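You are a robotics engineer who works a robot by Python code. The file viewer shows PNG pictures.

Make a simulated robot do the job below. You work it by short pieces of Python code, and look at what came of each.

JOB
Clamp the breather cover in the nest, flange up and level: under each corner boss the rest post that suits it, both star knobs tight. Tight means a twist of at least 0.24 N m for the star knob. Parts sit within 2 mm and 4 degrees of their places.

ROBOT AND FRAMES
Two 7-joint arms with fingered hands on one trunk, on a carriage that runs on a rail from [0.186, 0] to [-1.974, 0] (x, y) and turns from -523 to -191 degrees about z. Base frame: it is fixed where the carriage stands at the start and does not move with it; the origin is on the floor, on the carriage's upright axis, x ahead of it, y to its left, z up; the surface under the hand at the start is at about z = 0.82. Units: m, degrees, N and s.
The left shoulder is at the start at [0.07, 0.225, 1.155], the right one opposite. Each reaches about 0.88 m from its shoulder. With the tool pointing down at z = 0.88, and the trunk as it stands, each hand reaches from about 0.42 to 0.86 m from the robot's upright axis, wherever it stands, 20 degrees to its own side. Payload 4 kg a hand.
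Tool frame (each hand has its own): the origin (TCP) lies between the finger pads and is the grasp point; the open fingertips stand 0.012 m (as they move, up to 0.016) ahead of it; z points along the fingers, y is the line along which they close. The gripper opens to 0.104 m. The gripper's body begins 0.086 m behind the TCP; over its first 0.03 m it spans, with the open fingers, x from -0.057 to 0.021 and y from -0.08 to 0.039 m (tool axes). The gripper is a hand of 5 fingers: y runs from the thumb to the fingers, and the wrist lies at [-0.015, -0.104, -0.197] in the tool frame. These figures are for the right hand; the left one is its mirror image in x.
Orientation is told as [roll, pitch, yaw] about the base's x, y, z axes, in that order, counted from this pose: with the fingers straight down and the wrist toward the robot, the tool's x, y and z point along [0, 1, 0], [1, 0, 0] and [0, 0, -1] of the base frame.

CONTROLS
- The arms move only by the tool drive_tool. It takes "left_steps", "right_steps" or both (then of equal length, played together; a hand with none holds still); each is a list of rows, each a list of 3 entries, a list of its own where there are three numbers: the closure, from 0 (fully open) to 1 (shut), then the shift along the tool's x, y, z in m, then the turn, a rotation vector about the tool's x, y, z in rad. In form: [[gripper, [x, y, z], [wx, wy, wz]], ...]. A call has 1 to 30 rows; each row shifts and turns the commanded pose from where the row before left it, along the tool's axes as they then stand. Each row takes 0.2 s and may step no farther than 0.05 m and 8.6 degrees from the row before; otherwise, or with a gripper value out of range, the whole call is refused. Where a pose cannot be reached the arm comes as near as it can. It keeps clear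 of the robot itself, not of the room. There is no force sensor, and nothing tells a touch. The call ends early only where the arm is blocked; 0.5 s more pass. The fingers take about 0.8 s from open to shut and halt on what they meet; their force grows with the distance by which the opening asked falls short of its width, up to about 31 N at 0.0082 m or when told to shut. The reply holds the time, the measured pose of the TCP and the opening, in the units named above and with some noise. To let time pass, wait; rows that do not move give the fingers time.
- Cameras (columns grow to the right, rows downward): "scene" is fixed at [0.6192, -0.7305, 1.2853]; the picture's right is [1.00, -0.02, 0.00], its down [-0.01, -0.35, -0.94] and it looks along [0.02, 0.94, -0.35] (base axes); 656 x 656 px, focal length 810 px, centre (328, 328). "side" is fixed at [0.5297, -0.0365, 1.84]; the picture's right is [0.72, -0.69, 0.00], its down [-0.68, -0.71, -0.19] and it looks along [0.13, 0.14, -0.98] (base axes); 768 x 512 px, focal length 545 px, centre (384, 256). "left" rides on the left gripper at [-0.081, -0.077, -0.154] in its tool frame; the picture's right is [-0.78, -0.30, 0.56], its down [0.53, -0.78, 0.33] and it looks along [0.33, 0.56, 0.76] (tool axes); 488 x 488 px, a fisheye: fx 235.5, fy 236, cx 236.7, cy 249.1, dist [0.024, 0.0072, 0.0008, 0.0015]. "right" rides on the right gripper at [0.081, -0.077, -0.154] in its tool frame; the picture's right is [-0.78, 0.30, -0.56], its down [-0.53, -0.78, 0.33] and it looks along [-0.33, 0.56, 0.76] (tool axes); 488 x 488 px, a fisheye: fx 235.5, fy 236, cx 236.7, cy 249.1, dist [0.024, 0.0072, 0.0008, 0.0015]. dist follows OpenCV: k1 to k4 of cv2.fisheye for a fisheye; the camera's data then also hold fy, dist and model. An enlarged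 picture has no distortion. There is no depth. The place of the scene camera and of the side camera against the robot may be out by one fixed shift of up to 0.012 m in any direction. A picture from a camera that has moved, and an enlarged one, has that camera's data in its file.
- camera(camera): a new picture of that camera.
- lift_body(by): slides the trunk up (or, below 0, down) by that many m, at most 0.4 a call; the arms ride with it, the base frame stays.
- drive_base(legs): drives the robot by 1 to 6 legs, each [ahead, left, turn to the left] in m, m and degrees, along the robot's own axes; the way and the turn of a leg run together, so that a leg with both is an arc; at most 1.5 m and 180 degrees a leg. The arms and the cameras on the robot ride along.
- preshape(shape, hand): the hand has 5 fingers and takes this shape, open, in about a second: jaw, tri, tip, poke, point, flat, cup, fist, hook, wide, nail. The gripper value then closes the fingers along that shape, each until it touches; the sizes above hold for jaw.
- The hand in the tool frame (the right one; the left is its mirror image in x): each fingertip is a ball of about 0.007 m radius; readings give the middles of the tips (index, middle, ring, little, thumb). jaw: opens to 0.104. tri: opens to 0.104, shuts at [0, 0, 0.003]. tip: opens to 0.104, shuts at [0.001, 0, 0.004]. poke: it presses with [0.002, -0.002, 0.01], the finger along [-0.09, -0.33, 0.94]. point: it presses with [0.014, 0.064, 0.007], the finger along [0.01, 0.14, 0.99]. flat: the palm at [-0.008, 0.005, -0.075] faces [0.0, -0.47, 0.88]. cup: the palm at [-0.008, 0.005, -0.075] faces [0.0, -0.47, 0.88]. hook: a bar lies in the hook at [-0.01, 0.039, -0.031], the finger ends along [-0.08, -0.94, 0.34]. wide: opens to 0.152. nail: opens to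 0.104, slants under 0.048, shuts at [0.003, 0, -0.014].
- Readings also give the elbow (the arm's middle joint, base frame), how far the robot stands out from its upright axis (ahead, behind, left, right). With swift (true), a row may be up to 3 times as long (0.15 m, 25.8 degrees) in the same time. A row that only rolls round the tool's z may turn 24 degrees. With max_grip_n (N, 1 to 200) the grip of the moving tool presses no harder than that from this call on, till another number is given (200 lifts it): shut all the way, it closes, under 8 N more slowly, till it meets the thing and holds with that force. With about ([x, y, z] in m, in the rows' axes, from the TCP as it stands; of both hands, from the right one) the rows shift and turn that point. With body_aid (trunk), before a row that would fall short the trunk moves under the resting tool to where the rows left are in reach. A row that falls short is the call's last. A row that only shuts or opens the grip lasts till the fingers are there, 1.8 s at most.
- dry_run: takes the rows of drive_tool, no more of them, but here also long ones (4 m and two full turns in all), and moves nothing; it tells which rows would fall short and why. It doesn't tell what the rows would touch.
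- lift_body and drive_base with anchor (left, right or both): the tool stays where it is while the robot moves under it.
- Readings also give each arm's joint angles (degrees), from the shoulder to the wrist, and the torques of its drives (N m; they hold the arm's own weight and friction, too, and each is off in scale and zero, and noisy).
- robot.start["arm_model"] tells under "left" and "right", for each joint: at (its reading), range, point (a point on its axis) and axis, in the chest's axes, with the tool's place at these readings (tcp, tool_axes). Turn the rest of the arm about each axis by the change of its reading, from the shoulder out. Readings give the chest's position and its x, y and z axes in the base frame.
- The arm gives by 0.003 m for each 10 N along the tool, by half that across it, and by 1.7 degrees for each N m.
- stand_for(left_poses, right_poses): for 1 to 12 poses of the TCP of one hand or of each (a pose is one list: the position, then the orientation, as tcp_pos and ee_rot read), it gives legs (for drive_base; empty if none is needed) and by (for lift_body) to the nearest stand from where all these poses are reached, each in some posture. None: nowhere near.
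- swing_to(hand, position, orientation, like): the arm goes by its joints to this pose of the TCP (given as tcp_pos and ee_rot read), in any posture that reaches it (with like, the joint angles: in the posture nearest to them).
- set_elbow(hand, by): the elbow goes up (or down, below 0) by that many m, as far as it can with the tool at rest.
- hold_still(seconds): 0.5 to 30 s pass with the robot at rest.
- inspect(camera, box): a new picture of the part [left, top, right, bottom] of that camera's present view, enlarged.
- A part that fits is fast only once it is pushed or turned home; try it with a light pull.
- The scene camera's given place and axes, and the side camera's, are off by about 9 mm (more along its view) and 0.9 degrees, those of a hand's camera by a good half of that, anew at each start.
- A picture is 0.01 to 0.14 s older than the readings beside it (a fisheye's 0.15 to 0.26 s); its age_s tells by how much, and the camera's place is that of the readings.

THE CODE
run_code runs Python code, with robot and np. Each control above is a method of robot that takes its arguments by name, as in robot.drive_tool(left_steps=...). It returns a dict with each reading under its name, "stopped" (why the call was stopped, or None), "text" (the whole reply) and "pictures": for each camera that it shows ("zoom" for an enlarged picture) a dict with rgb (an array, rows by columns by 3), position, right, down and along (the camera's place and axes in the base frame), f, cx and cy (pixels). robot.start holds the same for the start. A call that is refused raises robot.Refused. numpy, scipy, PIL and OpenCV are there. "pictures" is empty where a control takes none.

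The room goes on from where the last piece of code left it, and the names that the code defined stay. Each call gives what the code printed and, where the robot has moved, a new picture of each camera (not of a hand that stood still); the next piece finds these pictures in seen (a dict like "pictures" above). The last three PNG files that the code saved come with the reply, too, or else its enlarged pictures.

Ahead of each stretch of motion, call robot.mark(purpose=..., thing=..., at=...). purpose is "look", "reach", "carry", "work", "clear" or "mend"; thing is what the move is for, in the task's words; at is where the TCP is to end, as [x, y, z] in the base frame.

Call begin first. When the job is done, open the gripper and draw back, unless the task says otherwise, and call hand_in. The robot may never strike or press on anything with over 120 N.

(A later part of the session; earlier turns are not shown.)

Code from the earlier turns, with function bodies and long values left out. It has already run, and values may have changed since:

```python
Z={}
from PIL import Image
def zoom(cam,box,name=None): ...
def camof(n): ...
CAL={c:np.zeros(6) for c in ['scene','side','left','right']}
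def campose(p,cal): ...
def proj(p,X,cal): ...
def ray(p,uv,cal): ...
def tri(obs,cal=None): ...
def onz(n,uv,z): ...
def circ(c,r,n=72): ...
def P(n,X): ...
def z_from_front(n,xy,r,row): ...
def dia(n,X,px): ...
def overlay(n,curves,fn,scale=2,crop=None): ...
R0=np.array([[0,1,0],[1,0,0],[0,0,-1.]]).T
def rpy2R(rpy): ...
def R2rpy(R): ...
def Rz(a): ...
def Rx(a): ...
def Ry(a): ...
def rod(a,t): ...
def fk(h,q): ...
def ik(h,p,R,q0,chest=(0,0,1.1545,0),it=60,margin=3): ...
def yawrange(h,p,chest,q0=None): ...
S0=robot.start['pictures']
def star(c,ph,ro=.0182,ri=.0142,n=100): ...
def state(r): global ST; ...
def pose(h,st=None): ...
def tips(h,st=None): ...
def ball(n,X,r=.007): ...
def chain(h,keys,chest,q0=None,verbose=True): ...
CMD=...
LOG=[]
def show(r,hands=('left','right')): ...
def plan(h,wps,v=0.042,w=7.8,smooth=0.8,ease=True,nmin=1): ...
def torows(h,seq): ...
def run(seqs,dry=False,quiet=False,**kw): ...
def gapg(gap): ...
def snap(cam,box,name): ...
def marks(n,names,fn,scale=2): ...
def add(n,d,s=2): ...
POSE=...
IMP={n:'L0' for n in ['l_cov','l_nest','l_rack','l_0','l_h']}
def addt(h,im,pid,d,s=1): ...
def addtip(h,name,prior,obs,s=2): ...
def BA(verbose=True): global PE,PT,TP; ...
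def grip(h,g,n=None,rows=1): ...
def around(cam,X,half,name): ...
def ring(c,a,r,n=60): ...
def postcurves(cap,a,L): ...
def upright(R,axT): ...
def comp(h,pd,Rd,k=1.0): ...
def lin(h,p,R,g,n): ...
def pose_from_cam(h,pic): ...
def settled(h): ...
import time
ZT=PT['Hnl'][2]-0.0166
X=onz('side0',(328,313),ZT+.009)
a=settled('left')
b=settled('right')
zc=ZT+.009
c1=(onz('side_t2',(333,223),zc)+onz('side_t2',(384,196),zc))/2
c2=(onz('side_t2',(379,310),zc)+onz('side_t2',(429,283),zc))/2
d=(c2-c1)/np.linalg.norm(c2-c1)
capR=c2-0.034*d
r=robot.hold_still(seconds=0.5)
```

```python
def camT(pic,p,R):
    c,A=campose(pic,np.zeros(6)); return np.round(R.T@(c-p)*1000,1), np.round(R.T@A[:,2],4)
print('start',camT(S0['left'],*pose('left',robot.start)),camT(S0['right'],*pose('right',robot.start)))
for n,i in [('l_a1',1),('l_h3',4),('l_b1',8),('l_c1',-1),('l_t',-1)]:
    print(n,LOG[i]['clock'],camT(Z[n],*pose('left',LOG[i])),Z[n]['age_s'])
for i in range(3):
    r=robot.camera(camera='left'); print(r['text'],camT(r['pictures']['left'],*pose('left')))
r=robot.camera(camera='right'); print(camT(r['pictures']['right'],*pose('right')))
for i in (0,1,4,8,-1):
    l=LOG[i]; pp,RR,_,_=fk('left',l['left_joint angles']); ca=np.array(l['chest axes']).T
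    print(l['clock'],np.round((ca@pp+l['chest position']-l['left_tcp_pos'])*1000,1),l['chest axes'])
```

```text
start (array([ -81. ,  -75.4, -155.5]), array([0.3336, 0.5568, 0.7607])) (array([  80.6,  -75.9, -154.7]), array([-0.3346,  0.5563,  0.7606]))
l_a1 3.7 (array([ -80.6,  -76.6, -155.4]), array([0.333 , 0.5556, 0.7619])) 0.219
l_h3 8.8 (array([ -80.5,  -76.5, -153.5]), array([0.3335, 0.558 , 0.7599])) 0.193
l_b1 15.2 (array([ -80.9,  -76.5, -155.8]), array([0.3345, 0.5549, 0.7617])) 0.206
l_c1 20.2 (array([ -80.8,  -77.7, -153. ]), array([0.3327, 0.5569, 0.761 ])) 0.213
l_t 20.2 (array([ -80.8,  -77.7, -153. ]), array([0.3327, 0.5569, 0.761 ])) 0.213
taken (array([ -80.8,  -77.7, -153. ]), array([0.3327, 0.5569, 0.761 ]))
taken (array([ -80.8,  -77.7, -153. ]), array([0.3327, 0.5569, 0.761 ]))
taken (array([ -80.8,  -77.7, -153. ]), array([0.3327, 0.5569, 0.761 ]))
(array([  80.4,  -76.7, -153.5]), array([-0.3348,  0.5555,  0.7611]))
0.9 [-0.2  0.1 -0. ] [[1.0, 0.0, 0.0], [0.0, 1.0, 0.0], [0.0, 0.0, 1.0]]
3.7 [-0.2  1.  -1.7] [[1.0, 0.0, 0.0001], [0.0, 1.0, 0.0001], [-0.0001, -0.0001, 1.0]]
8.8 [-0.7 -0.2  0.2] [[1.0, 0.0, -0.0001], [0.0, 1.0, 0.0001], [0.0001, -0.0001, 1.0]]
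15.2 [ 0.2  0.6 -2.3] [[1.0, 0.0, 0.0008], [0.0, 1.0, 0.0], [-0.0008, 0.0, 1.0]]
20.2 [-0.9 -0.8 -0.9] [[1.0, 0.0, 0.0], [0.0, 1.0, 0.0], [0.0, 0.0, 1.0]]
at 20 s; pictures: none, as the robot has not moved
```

```python
add('l_c1',{'Sr':(381,196),'Sl':(316,338),'Bnr':(716,177),'Hnr':(643,261),'Hnl':(528,566),'Bnl':(552,624),'Bfl':(282,648),'blue':(169,495),'R4':(431,892)})
IMP['l_c1']='L6'
import copy
GIVEN={n:{k:np.array(Z[n][k]) for k in ('position','right','down','along')} for n in IMP}
MOUNT={}
for h in ('left','right'):
    c,A=campose(S0[h],np.zeros(6)); MOUNT[h]=(np.array([-0.081 if h=='left' else 0.081,-0.077,-0.154]),R0.T@A)
def setcam(pic,h,p,R):
    pic['position']=p+R@MOUNT[h][0]; A=R@MOUNT[h][1]; pic['right'],pic['down'],pic['along']=A[:,0],A[:,1],A[:,2]
READ={'L0':pose('left',robot.start),'R0':pose('right',robot.start),'L1':pose('left',LOG[1]),'L3':pose('left',LOG[4]),'L5':pose('left',LOG[8]),'L6':pose('left',LOG[-1])}
for mode in ('given','read'):
    for n,pid in IMP.items():
        h='left' if pid[0]=='L' else 'right'
        Z[n]=dict(Z[n]); Z[n].update(GIVEN[n])
        if mode=='read': setcam(Z[n],h,*READ[pid]); POSE[pid]=(h,)+READ[pid]
        else:
            c,A=campose(Z[n],np.zeros(6)); R=A@MOUNT[h][1].T; POSE[pid]=(h,c-R@MOUNT[h][0],R)
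    print('=====',mode); BA()
```

```text
===== given
cost 73.71513607036542 408
scene [-3.4829 -0.8702 16.9085] [0.1688 1.0804 0.6805] sd [1.4543 1.0317 1.065 ]
side [ 2.0941 -4.4894  5.216 ] [ 0.44   -0.1728  0.2919] sd [1.3544 1.3341 1.0143]
left [-3.5888 -3.7172 11.4911] [ 0.3935 -0.3376 -0.1674] sd [0.5012 0.5858 0.4688]
right [-1.1242 -5.3288  3.205 ] [ 0.6501 -0.0207  0.2131] sd [1.1272 1.1411 1.0846]
Hnl [0.6192 0.0069 0.8341] [0.6 0.4 0.5]
Hfl [0.7154 0.0065 0.8341] [0.6 0.5 0.5]
Hnr [ 0.6188 -0.1355  0.8341] [0.7 0.4 0.5]
Hfr [ 0.7147 -0.1358  0.8341] [0.7 0.5 0.5]
Sl [ 0.6814 -0.0323  0.912 ] [0.6 0.4 0.5]
Sr [ 0.681  -0.0964  0.9119] [0.7 0.4 0.5]
red [0.5511 0.2016 0.863 ] [0.6 0.7 0.7]
green [0.6784 0.1815 0.8869] [0.6 0.6 0.5]
blue [ 0.8125 -0.0269  0.8787] [0.7 0.5 0.5]
cT1 [0.9092 0.2362 0.8498] [0.8 0.6 0.6]
cT2 [0.9313 0.1758 0.8498] [0.8 0.6 0.5]
ch_l [0.9113 0.272  0.85  ] [0.8 0.6 0.5]
ch_r [0.9557 0.1494 0.85  ] [0.8 0.5 0.5]
ch_f [0.9735 0.2254 0.85  ] [0.8 0.6 0.5]
ch_n [0.8934 0.1961 0.85  ] [0.7 0.6 0.5]
{'side_nest': 1.4, 'scene_all': 1.2, 'r_nest': 0.9, 'l_nest': 1.4, 'l_rack': 0.9, 'r_rack': 0.7, 'side_y': 1.0, 'l_a2': 6.5, 'l_b1': 1.4, 'l_b2': 0.6, 'l_c1': 1.0, 'sc_studs': 0.4, 'side_posts': 1.0, 'l_a1': 1.0, 'l_a3': 0.4, 'sc_green': 0.8, 'sc_red': 0.8, 'sc_blue': 0.4, 'side_cover': 0.8, 'sc_cov1': 0.5, 'l_cov': 0.9, 'r_cov': 1.3, 'l_b3': 0.7, 'sc_cov2': 0.6, 'side_h': 0.6, 'sc_h1': 4.1, 'side_h1': 2.4, 'side_h3': 0.5}
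{('left', 'a'): array([ 0.0242, -0.0238, -0.133 ]), ('left', 'b'): array([-0.0001, -0.0239, -0.133 ]), ('left', 'c'): array([ 0.0242,  0.001 , -0.1144]), ('left', 'd'): array([-0.0001,  0.001 , -0.1144]), ('left', 'i1'): array([-0.0007,  0.028 ,  0.0045]), ('left', 't1'): array([-0.0007, -0.0274,  0.0043])}
{'L0': (array([-0.13,  0.08,  0.09]), array([-0.02,  0.03,  0.01])), 'R0': (array([ 0.01,  0.01, -0.  ]), array([ 0.  , -0.01, -0.  ])), 'L1': (array([-0.02,  1.7 , -1.21]), array([ 0.,  0., -0.])), 'L3': (array([ 0.1 , -0.12,  0.  ]), array([0.01, 0.01, 0.  ])), 'L5': (array([-0.01, -0.07, -0.08]), array([0.02, 0.01, 0.  ])), 'L6': (array([ 0.04, -0.15,  0.69]), array([-0.21, -0.03, -0.02]))}
===== read
cost 63.92626576216409 408
scene [-1.0752 -1.4431 15.3632] [0.1079 0.9608 0.5924] sd [1.5092 0.9807 1.0949]
side [ 1.1731 -4.8464  5.1253] [ 0.3859 -0.0331  0.1221] sd [1.3524 1.4042 1.0319]
left [-3.7104 -5.1918 11.2987] [ 0.3902 -0.323  -0.3567] sd [0.3681 0.6033 0.4896]
right [ 1.0137 -6.0802  4.0341] [0.831  0.0827 0.1211] sd [1.1306 1.1649 1.1066]
Hnl [0.6202 0.0053 0.8344] [0.6 0.3 0.3]
Hfl [0.7163 0.0051 0.8344] [0.6 0.4 0.3]
Hnr [ 0.62   -0.1371  0.8344] [0.7 0.4 0.3]
Hfr [ 0.716  -0.1372  0.8344] [0.7 0.4 0.4]
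Sl [ 0.6823 -0.0337  0.9123] [0.7 0.3 0.3]
Sr [ 0.6821 -0.0977  0.9122] [0.7 0.4 0.3]
red [0.5515 0.1998 0.863 ] [0.6 0.5 0.5]
green [0.6788 0.18   0.887 ] [0.6 0.4 0.4]
blue [ 0.8134 -0.0281  0.8791] [0.7 0.4 0.4]
cT1 [0.9095 0.2352 0.8501] [0.7 0.5 0.5]
cT2 [0.9318 0.1749 0.8501] [0.7 0.4 0.4]
ch_l [0.9114 0.271  0.8502] [0.7 0.5 0.4]
ch_r [0.9563 0.1486 0.8503] [0.7 0.4 0.4]
ch_f [0.9739 0.2246 0.8502] [0.7 0.5 0.4]
ch_n [0.8939 0.195  0.8502] [0.7 0.4 0.4]
{'side_nest': 1.5, 'scene_all': 1.1, 'r_nest': 0.9, 'l_nest': 1.5, 'l_rack': 0.9, 'r_rack': 0.7, 'side_y': 1.0, 'l_a2': 4.6, 'l_b1': 1.7, 'l_b2': 0.7, 'l_c1': 1.0, 'sc_studs': 0.5, 'side_posts': 1.1, 'l_a1': 1.0, 'l_a3': 0.6, 'sc_green': 0.7, 'sc_red': 0.6, 'sc_blue': 0.3, 'side_cover': 0.8, 'sc_cov1': 0.5, 'l_cov': 0.9, 'r_cov': 1.3, 'l_b3': 0.7, 'sc_cov2': 0.6, 'side_h': 0.5, 'sc_h1': 5.4, 'side_h1': 1.5, 'side_h3': 0.6}
{('left', 'a'): array([ 0.0237, -0.0226, -0.1336]), ('left', 'b'): array([-0.0005, -0.0226, -0.1336]), ('left', 'c'): array([ 0.0237,  0.0022, -0.115 ]), ('left', 'd'): array([-0.0005,  0.0023, -0.1151]), ('left', 'i1'): array([-0.001 ,  0.0288,  0.0045]), ('left', 't1'): array([-0.0014, -0.0264,  0.0038])}
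{'L0': (array([ 0.11, -0.02,  0.2 ]), array([-0.05, -0.05,  0.01])), 'R0': (array([0.01, 0.  , 0.  ]), array([ 0.  , -0.01,  0.  ])), 'L1': (array([-0.06,  0.78, -0.07]), array([-0.  ,  0.01,  0.03])), 'L3': (array([ 0.12, -0.07,  0.  ]), array([0.01, 0.01, 0.  ])), 'L5': (array([-0.06, -0.01, -0.1 ]), array([0.04, 0.01, 0.01])), 'L6': (array([-0.1 , -0.11,  0.01]), array([-0.01,  0.  , -0.06]))}
at 20 s; pictures: none, as the robot has not moved
```

```python
def snap(cam,box,name):
    r=robot.inspect(camera=cam,box=[int(b) for b in box]); Z[name]=dict(r['pictures']['zoom'])
    if cam in ('left','right'): setcam(Z[name],cam,*pose(cam))
    return r
def around(cam,X,half,name):
    base={'scene':'sc0','side':'side0'}.get(cam)
    if base: pic=Z[base]
    else: pic=dict(S0[cam]); setcam(pic,cam,*pose(cam))
    u=proj(pic,np.array(X,float),CAL[cam]); H_,W=pic['rgb'].shape[:2]; hx=half*W/H_
    x0=np.clip(u[0]-hx,0,W-2*hx); y0=np.clip(u[1]-half,0,H_-2*half)
    return snap(cam,[x0,y0,x0+2*hx,y0+2*half],name)
ZT=PT['Hnl'][2]-0.0166; zc=ZT+.009
c1=(onz('side_t2',(333,223),zc)+onz('side_t2',(384,196),zc))/2; c2=(onz('side_t2',(379,310),zc)+onz('side_t2',(429,283),zc))/2
d=(c2-c1)/np.linalg.norm(c2-c1); capR=c2-0.034*d; print(capR,d)
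yawR=np.degrees(np.arctan2(d[0],-d[1])); print(yawR)
AR=25; Rr=rpy2R([-AR,0,yawR]); pinch=np.array([-0.0012,0.0003,0.004])
gr=capR+0.014*d+[0,0,0.0008]-Rr@pinch; print(gr,Rr[:,2])
Hh=PT['Hnr']
chain('left',[('pick',gr,[-AR,0,yawR]),('up',gr+[0,-.02,.06],[-15,0,-25]),('mid',[.57,-.03,.92],[25,0,-60]),('place',Hh+[0,0,.022],[90-AR,0,-90])],np.array([0,0,1.1545,0]),ST['left_joint angles'])
chain('left',[('pick',gr,[-AR,0,yawR]),('up',gr+[0,-.02,.06],[-15,0,-25]),('mid',[.57,-.03,.92],[25,0,-50]),('place',Hh+[0,0,.022],[90-AR,0,-75])],np.array([0,0,1.1545,0]),ST['left_joint angles'])
```

```text
[0.5345 0.1321 0.8268] [-0.2656 -0.9641  0.    ]
-15.401974701421867
[0.5313 0.1214 0.8307] [-0.1122 -0.4074 -0.9063]
   pick err 0.000/0.000 [ 49.  52. -65. 109.  58. -46.  48.] [0.24 0.48 1.02]
   up err 0.000/0.000 [ 60.  48. -66. 112.  61. -60.  41.] [0.28 0.47 1.04]
   mid err 0.000/0.000 [ 75.  22. -81. 104.  43. -68.  17.] [0.38 0.34 1.08]
   place err 0.000/0.000 [ 60.  12. -88.  89.  -3. -40.  -2.] [0.36 0.27 0.99]
   pick err 0.000/0.000 [ 49.  52. -65. 109.  58. -46.  48.] [0.24 0.48 1.02]
   up err 0.000/0.000 [ 60.  48. -66. 112.  61. -60.  41.] [0.28 0.47 1.04]
   mid err 0.000/0.000 [ 77.  19. -84. 103.  39. -75.  28.] [0.39 0.32 1.08]
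   place err 0.000/0.000 [ 64.   4. -94.  86.  -7. -59.  12.] [0.37 0.23 1.  ]
at 20 s; pictures: none, as the robot has not moved
```

```python
robot.mark(purpose='mend',thing='red rest post',at=[float(x) for x in gr])
go=gapg(0.04)
seq=plan('left',[(gr-0.05*Rr[:,2],Rr,go),(gr-0.026*Rr[:,2],Rr,go)],v=0.03,w=7)
r=run({'left':seq})
def tipballs(n,h,idx=(0,4)):
    return [(ball(n,t),(255,255,0)) for t in tips(h)[list(idx)]]
X=capR+0.014*d+[0,0,0.012]
around('scene',X,55,'sc_t');around('left',X,60,'l_t');around('side',X,42,'side_t')
for i,n in enumerate(['sc_t','l_t','side_t']): overlay(n,postcurves(capR,d,.034)+tipballs(n,'left'),'o%d.png'%(i+1),scale=[1,2,1][i])
```

```text
t 22.5 stopped None
left [0.5329 0.1307 0.8541] [-24.9, 0.0, -15.6] gap 0.0406 | err mm [-1.3 -1.2 -0.1] deg [ 0.1  -0.03 -0.2 ]
  q [53.1, 54.5, -66.3, 110.3, 62.0, -46.9, 46.7] tau [11.4, 4.02, 7.71, 2.5, -0.1, 1.11, -0.06] elbow [0.2481, 0.4894, 1.0323]
  tips [[0.0004, 0.0272, 0.004], [0.0078, -0.0039, -0.0463], [0.0247, -0.0072, -0.0553], [0.0365, -0.0075, -0.0622], [0.0002, -0.0281, 0.003]]
at 22 s; pictures: scene, left, side, o1.png, o2.png, o3.png
```

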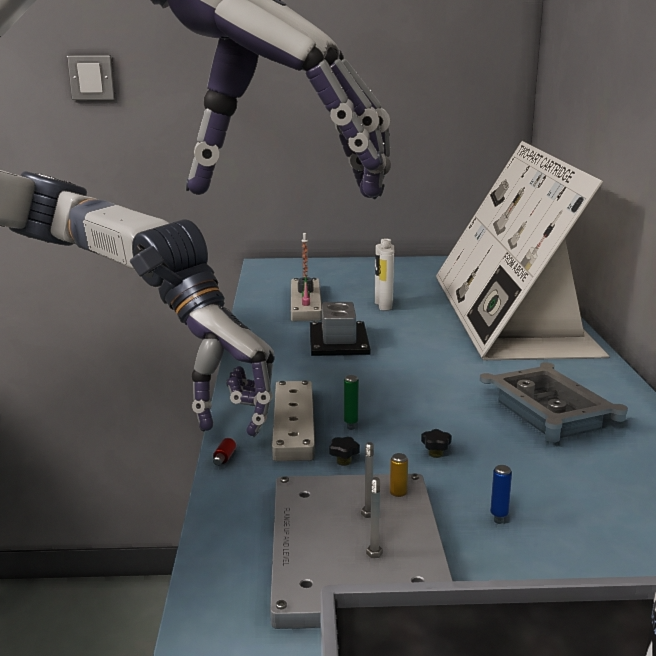

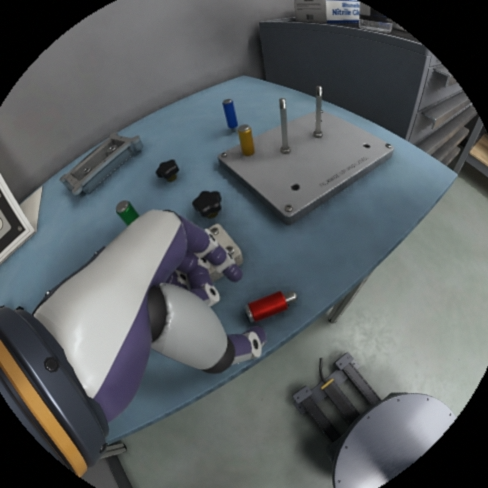

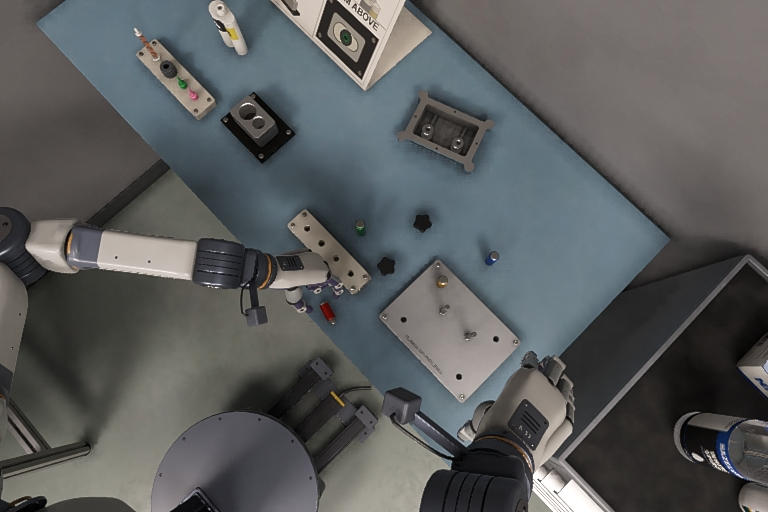

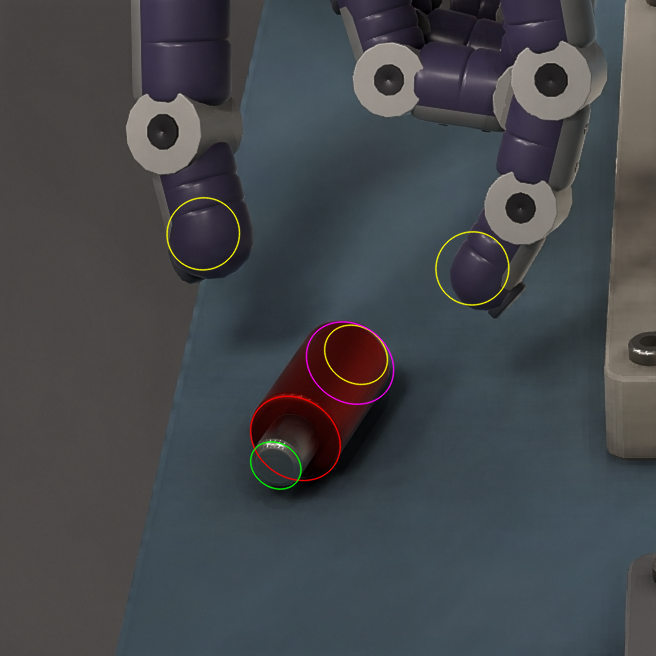

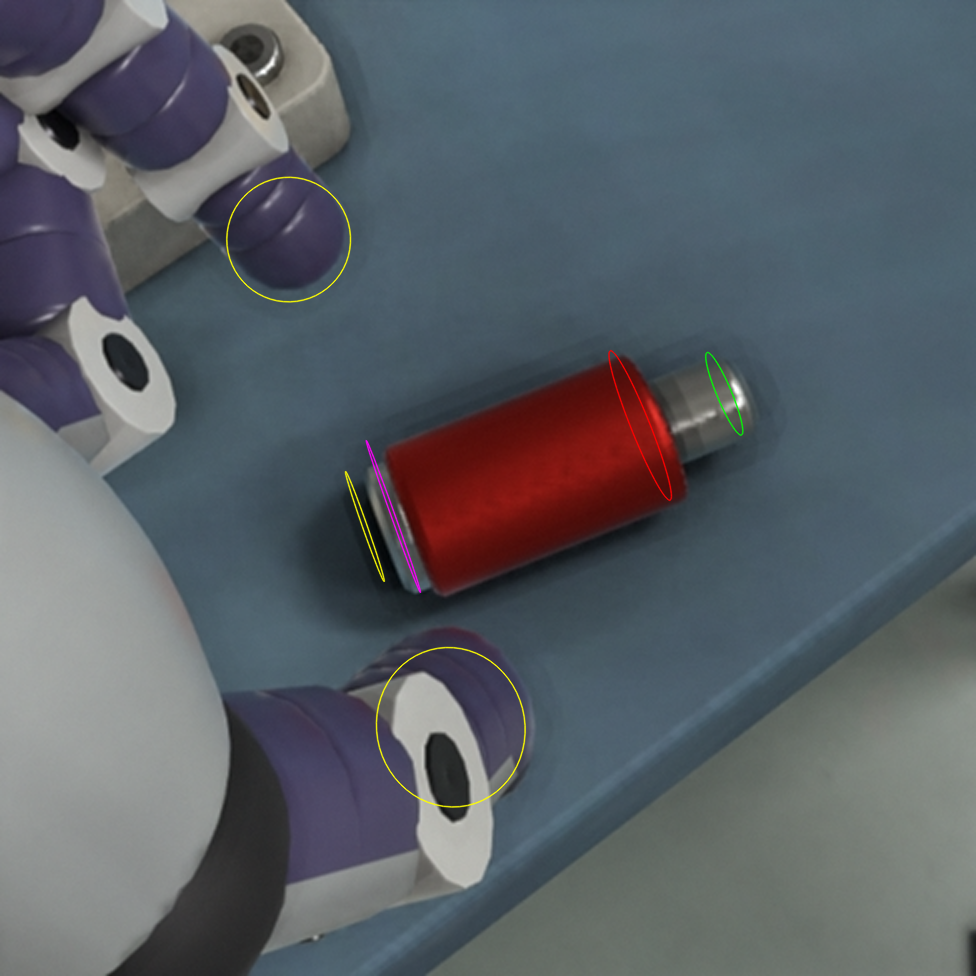

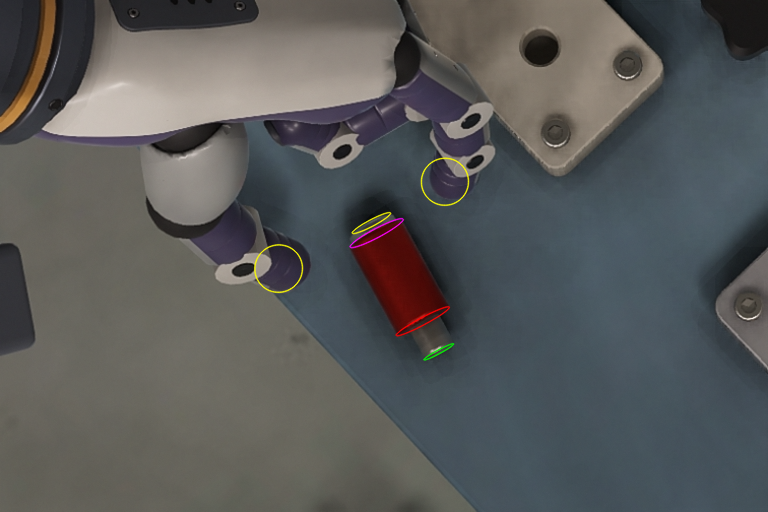

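```python
gr2=gr+np.array([-0.0006,0.0002,0])
seq=plan('left',[(gr2,Rr,gapg(0.034))],v=0.015,smooth=0.5)
r=run({'left':seq})
r=grip('left',1.0,18)
X=capR+0.014*d
around('scene',X,55,'sc_t');around('left',X,60,'l_t');around('side',X,42,'side_t')
for i,n in enumerate(['sc_t','l_t','side_t']): overlay(n,postcurves(capR,d,.034),'o%d.png'%(i+1),scale=1)
```

```text
t 23.7 stopped None
left [0.5316 0.123  0.8312] [-24.9, 0.0, -15.6] gap 0.0356 | err mm [0.9 1.4 0.5] deg [ 0.1  -0.03 -0.2 ]
  q [50.9, 52.7, -67.1, 109.1, 58.6, -45.3, 47.8] tau [10.64, 4.05, 6.28, 2.39, 0.03, 0.46, -0.17] elbow [0.2478, 0.4807, 1.024]
  tips [[-0.0001, 0.0243, 0.0041], [0.0073, -0.0034, -0.047], [0.0247, -0.0072, -0.0553], [0.0357, -0.0082, -0.0606], [-0.0005, -0.0231, 0.003]]
t 24.9 stopped None
left [0.5314 0.1229 0.8313] [-25.1, 0.0, -15.7] gap 0.0123 | err mm [0.7 1.3 0.6] deg [-0.1   0.03 -0.3 ]
  q [50.9, 52.7, -67.1, 109.2, 58.7, -45.3, 47.8] tau [10.1, 4.04, 6.13, 2.12, -0.32, 0.75, -0.15] elbow [0.2478, 0.4807, 1.024]
  tips [[0.0002, 0.013, 0.0046], [0.0073, -0.0034, -0.047], [0.0247, -0.0072, -0.0553], [0.0357, -0.0082, -0.0606], [-0.0015, -0.0158, 0.0036]]
at 25 s; pictures: scene, left, side, o1.png, o2.png, o3.png
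```

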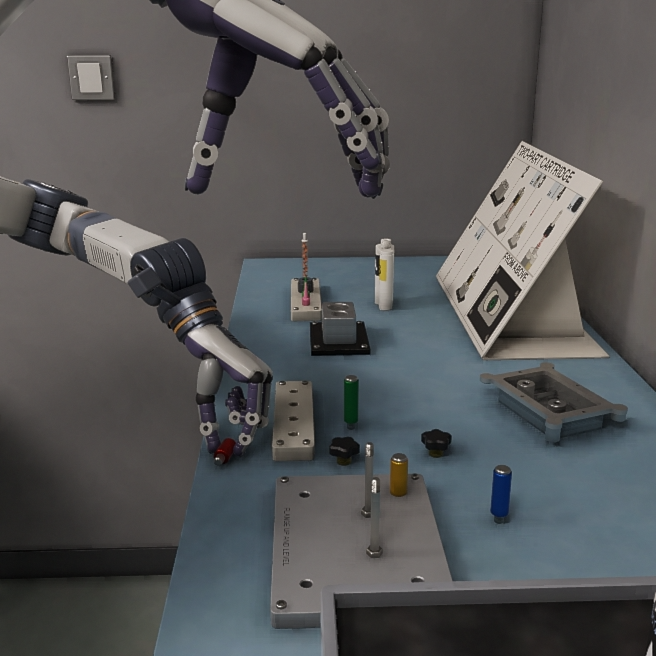

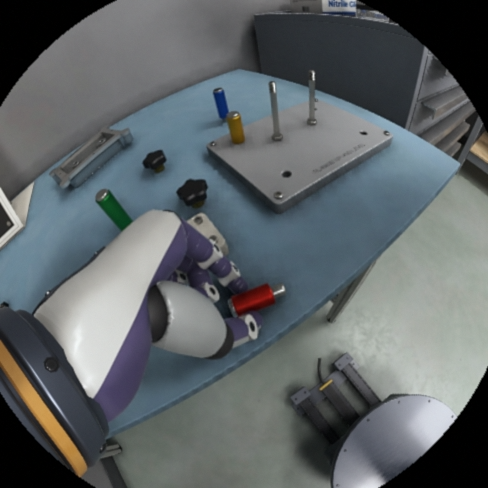

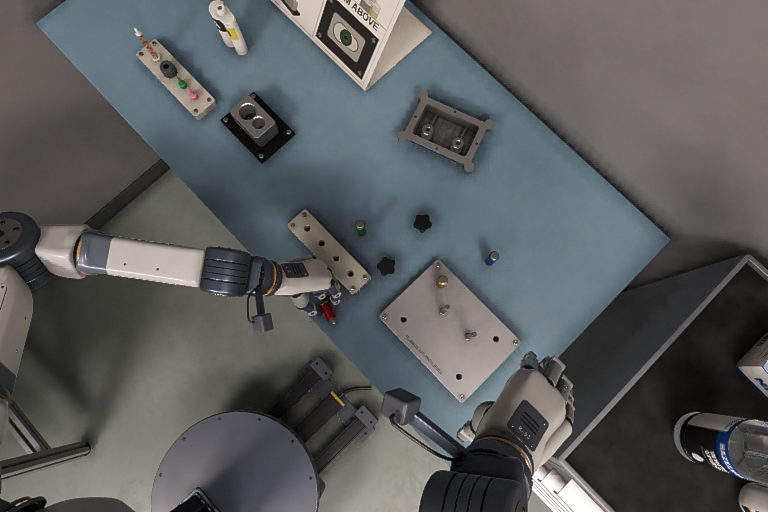

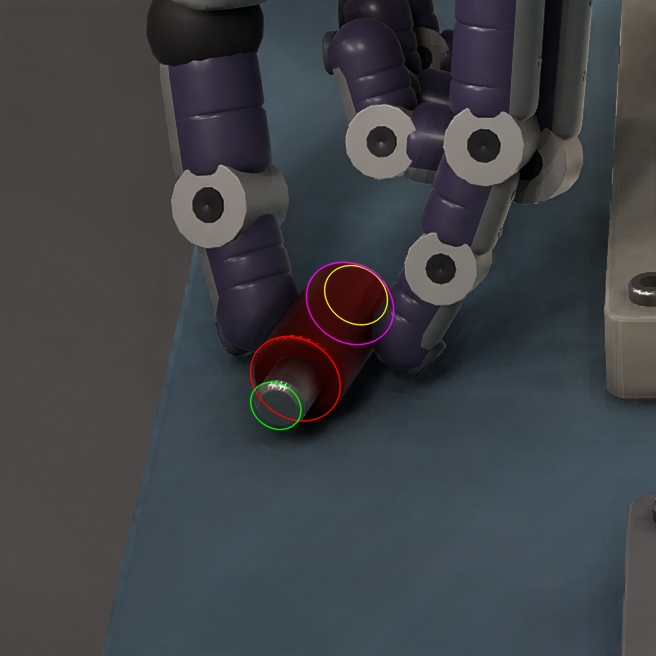

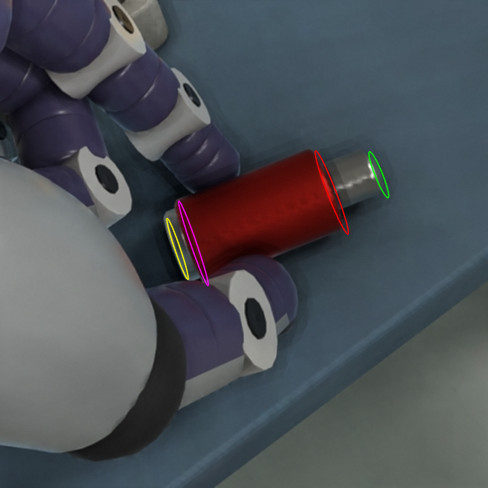

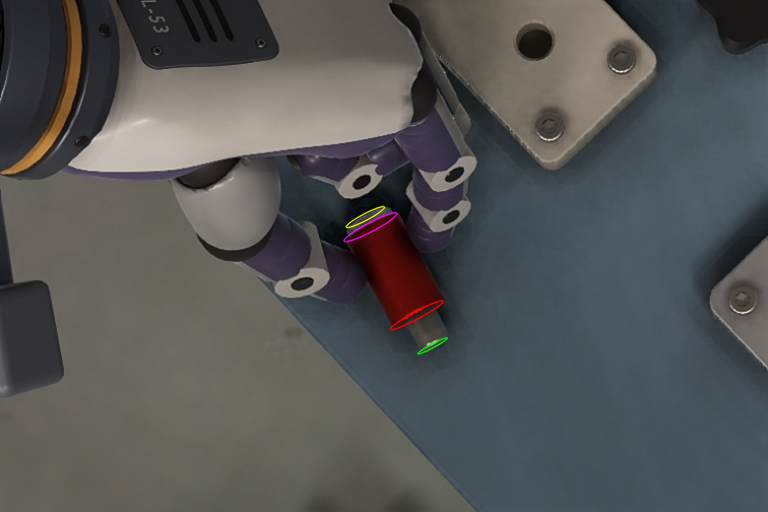

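```python
p,R=pose('left')
capT=R.T@(capR-p); axT=R.T@d; tipT=capT+0.0445*axT; print(capT,axT,tipT)
H=PT['Hnr']
Rd=upright(rpy2R([90-AR,0,-80]),axT); print(R2rpy(Rd))
tgt=H+[0,0,0.007]-Rd@tipT
robot.mark(purpose='carry',thing='red rest post',at=[float(x) for x in tgt-[0,0,0.017]])
seq=plan('left',[(CMD['left'][0]+[0,0,0.04],CMD['left'][1],1.0),(np.array([.56,.0,.925]),rpy2R([20,0,-50]),1.0),(tgt+[0,0,0.022],Rd,1.0),(tgt,Rd,1.0)],v=0.035,w=7.5)
rr=robot.dry_run(left_steps=torows('left',seq)); print(len(seq),rr['text'])
if 'every row' in rr['text']:
    r=run({'left':seq})
    X=H+[0,0,0.02]
    p,R=pose('left'); cur=postcurves(p+R@capT,R@axT,.034)+[(circ(H,.0061),(0,255,255))]
    around('scene',X,55,'sc_t');around('left',X,50,'l_t');around('side',X,42,'side_t')
    for i,n in enumerate(['sc_t','l_t','side_t']): overlay(n,cur,'o%d.png'%(i+1),scale=[2,2,3][i],crop=[[150,120,500,520],None,[250,130,520,380]][i])
    print('peg-hole mm',(p+R@tipT-H)*1000,R@axT)
```

```text
[0.0107 0.0005 0.    ] [-0.9056  0.0052  0.4242] [-0.0296  0.0008  0.0189]
[ 64.9      0.298  -80.0003]
20 every row is in reach
left fingertips at the last pose, as now bent (base frame): [[0.622, -0.15, 0.875], [0.577, -0.141, 0.904], [0.576, -0.137, 0.923], [0.575, -0.136, 0.935], [0.616, -0.12, 0.874]]
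t 29.3 stopped None
left [ 0.6157 -0.1388  0.877 ] [64.8, 0.4, -79.9] gap 0.0135 | err mm [ 0.3 -1.5  0.8] deg [0.08 0.12 0.1 ]
  q [72.3, 6.5, -100.5, 90.0, -1.7, -55.5, 16.4] tau [14.78, -2.36, 7.92, 1.92, -0.77, 0.05, 0.03] elbow [0.3935, 0.2439, 1.0492]
  tips [[0.0, 0.0123, 0.0034], [0.0079, -0.002, -0.0575], [0.0258, -0.0046, -0.0654], [0.0377, -0.0046, -0.071], [-0.0036, -0.0152, 0.0034]]
peg-hole mm [ 0.2018 -1.4504  7.8185] [-0.002   0.0014 -1.    ]
at 29 s; pictures: scene, left, side, o1.png, o2.png, o3.png
```

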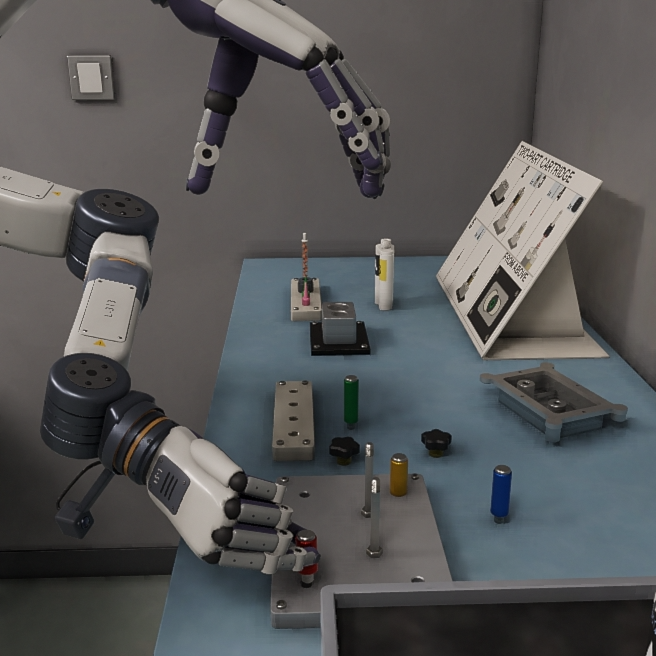

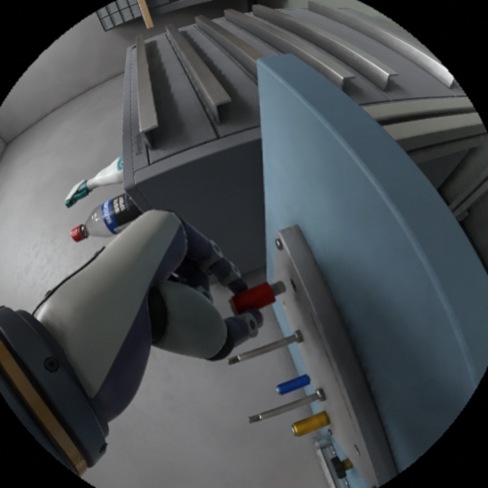

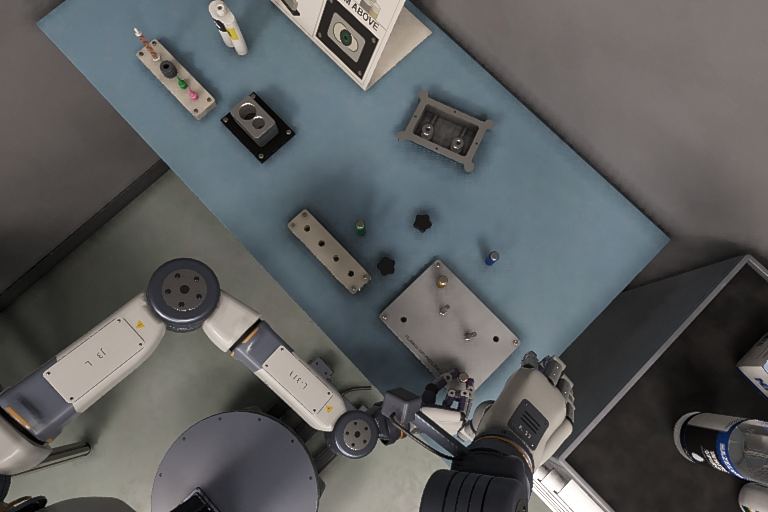

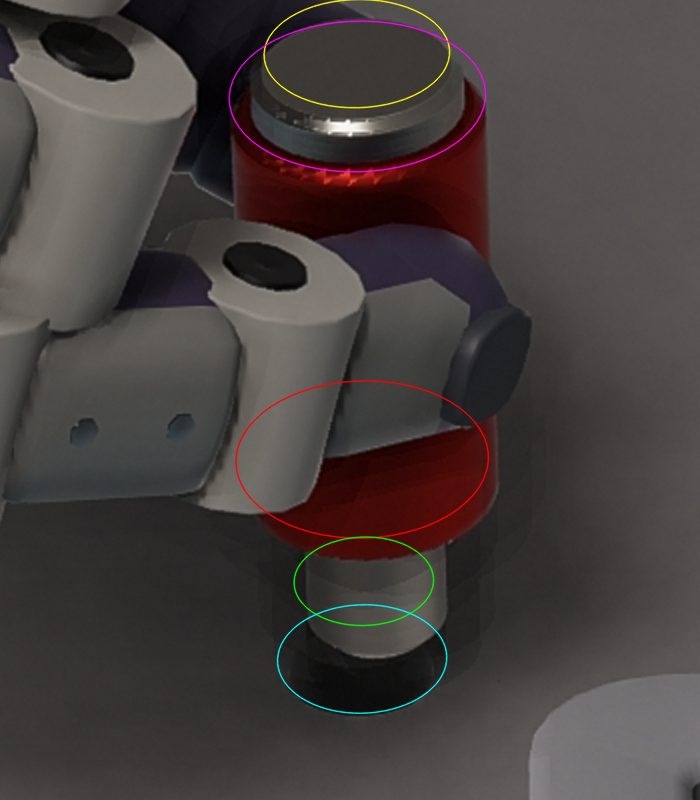

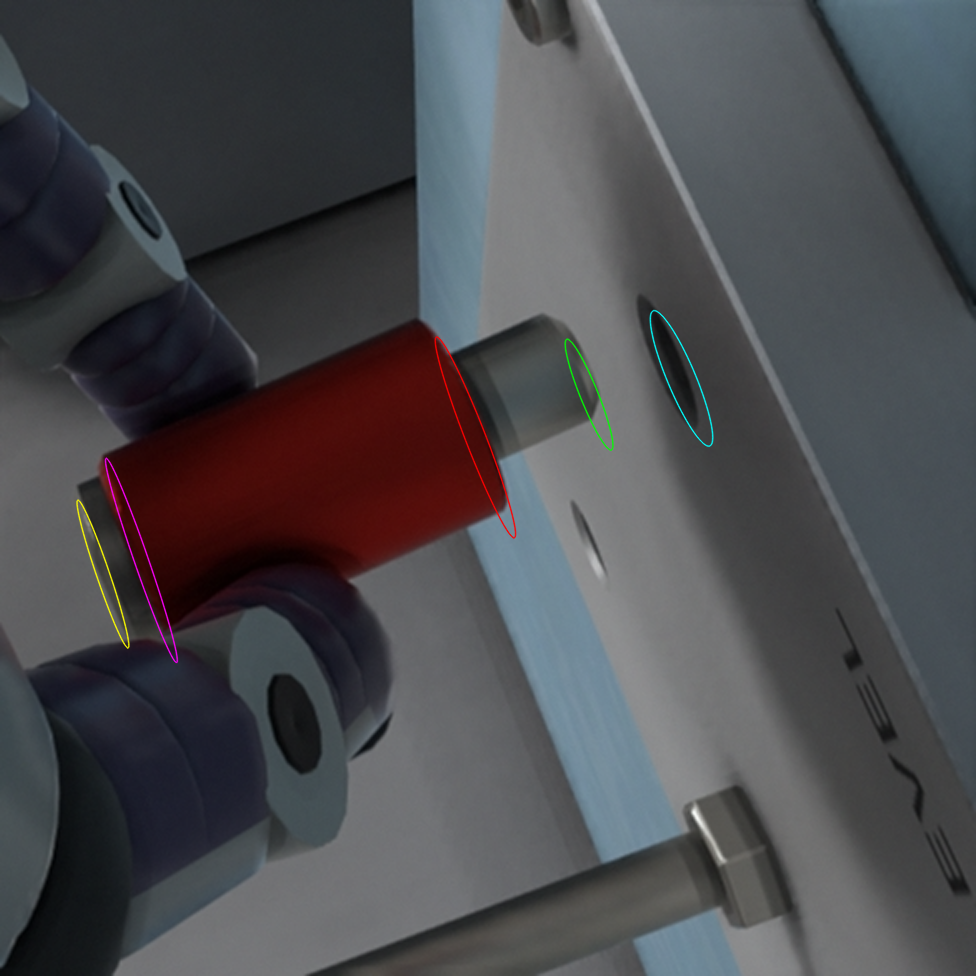

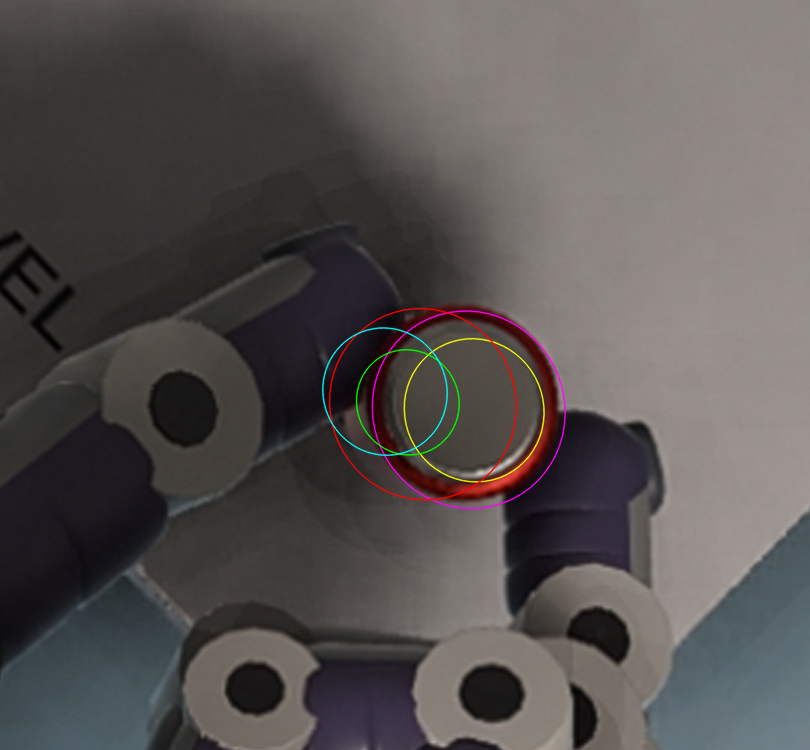

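```python
sh=np.array([14,17])/2
cap=tri({'sc_t':(329,153),'side_t':(250+467/3,130+399/3)})
cap2=tri({'sc_t':(329,153),'l_t':np.array([104,556])/2+sh})
peg=tri({'sc_t':(338.5,426.5),'l_t':np.array([566,371])/2+sh})
print((cap-H)*1000,(cap2-H)*1000,(peg-H)*1000,np.linalg.norm(cap-peg))
print(P('sc_t',peg),P('l_t',peg)*2-2*sh)
a=(peg-(cap+cap2)/2);a/=np.linalg.norm(a);print(a)
for i,n in enumerate(['sc_t','side_t']): overlay(n,postcurves((cap+cap2)/2,a,.034),'o%d.png'%(i+1),scale=[2,5][i],crop=[[150,100,500,520],[340,200,480,330]][i])
Image.fromarray(Z['side_t']['rgb'][200:330,340:480]).resize((700,650),Image.BICUBIC).point(lambda v:int(255*(v/255)**0.55)).save('o3.png')
```

```text
[ 0.545  -0.5991 50.6053] [ 0.3963 -1.0999 51.0108] [ 1.3609 -2.9929  7.3179] 0.04336118963198668
[339.9465 419.7555] [571.4098 361.5836]
[ 0.0204 -0.0492 -0.9986]
at 29 s; pictures: o1.png, o2.png, o3.png
```

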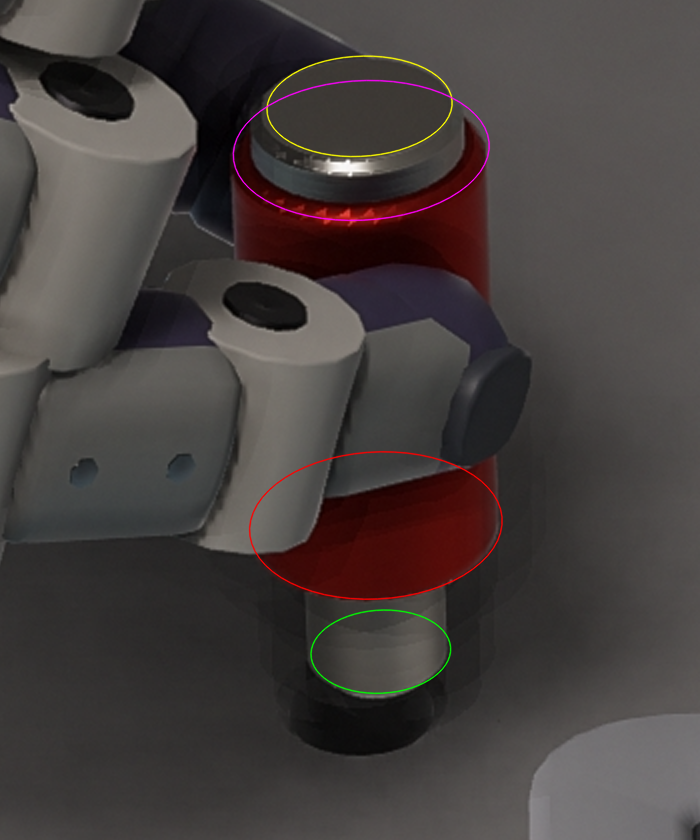

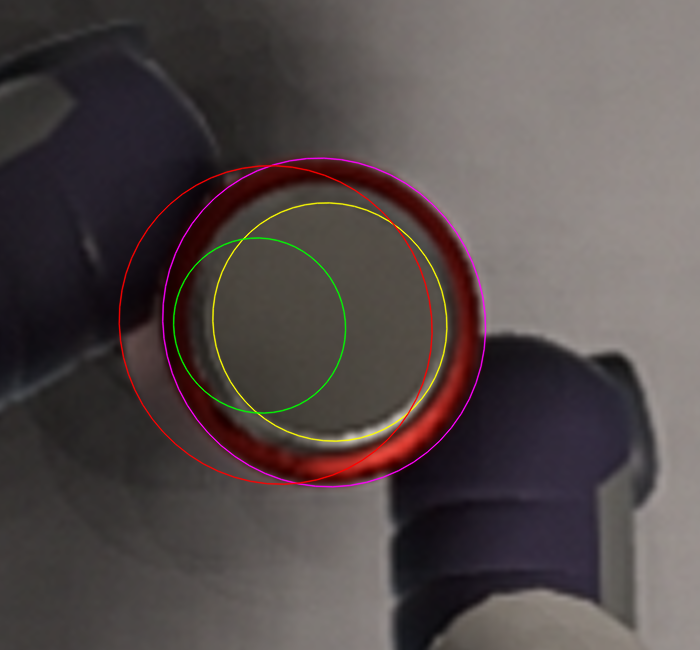

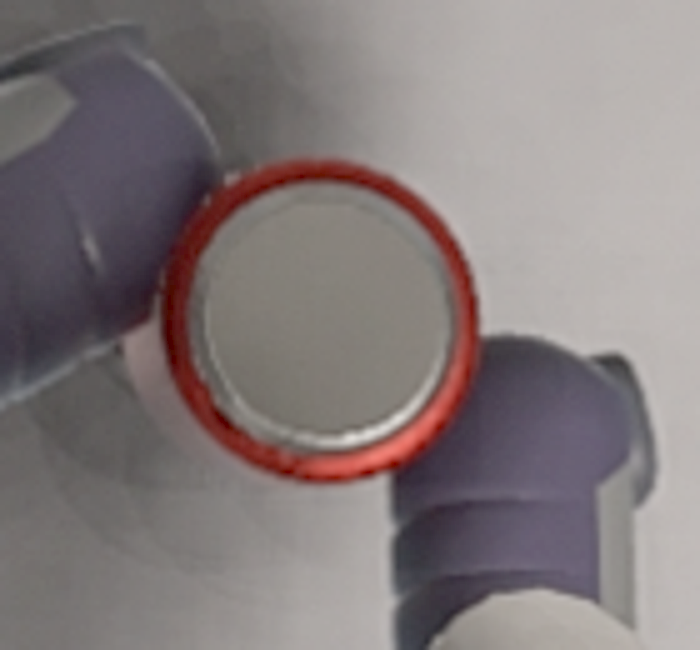

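```python
p,R=pose('left')
capW=H+np.array([0.0004,-0.0008,0.0507]); pegW=H+np.array([0.0011,-0.0030,0.0072])
axW=(pegW-capW)/np.linalg.norm(pegW-capW); axT=R.T@axW; capT=R.T@(capW-p); tipT=capT+0.0445*axT
Rd=upright(R,axT); pd=H+[0,0,0.0012]-Rd@tipT
r=run({'left':lin('left',pd,Rd,1.0,3)})
p,R=pose('left'); print('peg-hole mm',(p+R@tipT-H)*1000,R@axT)
cur=postcurves(p+R@capT,R@axT,.034)+[(circ(H,.0061),(0,255,255))]
around('scene',X,55,'sc_t');around('left',X,50,'l_t')
for i,n in enumerate(['sc_t','l_t']): overlay(n,cur,'o%d.png'%(i+1),scale=[2,2,3][i],crop=[[150,120,500,520],None,[250,130,520,380]][i])
```

```text
t 30.3 stopped None
left [ 0.616  -0.136   0.8724] [64.3, 3.4, -80.0] gap 0.0135 | err mm [0.8 1.6 0.4] deg [-0.03  0.1  -0.08]
  q [73.3, 5.8, -101.2, 89.3, 1.8, -56.0, 13.7] tau [14.77, -2.53, 7.74, 1.67, -0.82, 0.11, 0.06] elbow [0.3952, 0.2375, 1.0514]
  tips [[0.0, 0.0123, 0.0034], [0.0079, -0.002, -0.0575], [0.0258, -0.0046, -0.0654], [0.0377, -0.0046, -0.071], [-0.0036, -0.0152, 0.0034]]
peg-hole mm [0.7687 1.568  1.5507] [-0.0017 -0.0005 -1.    ]
at 30 s; pictures: scene, left, side, o1.png, o2.png
```

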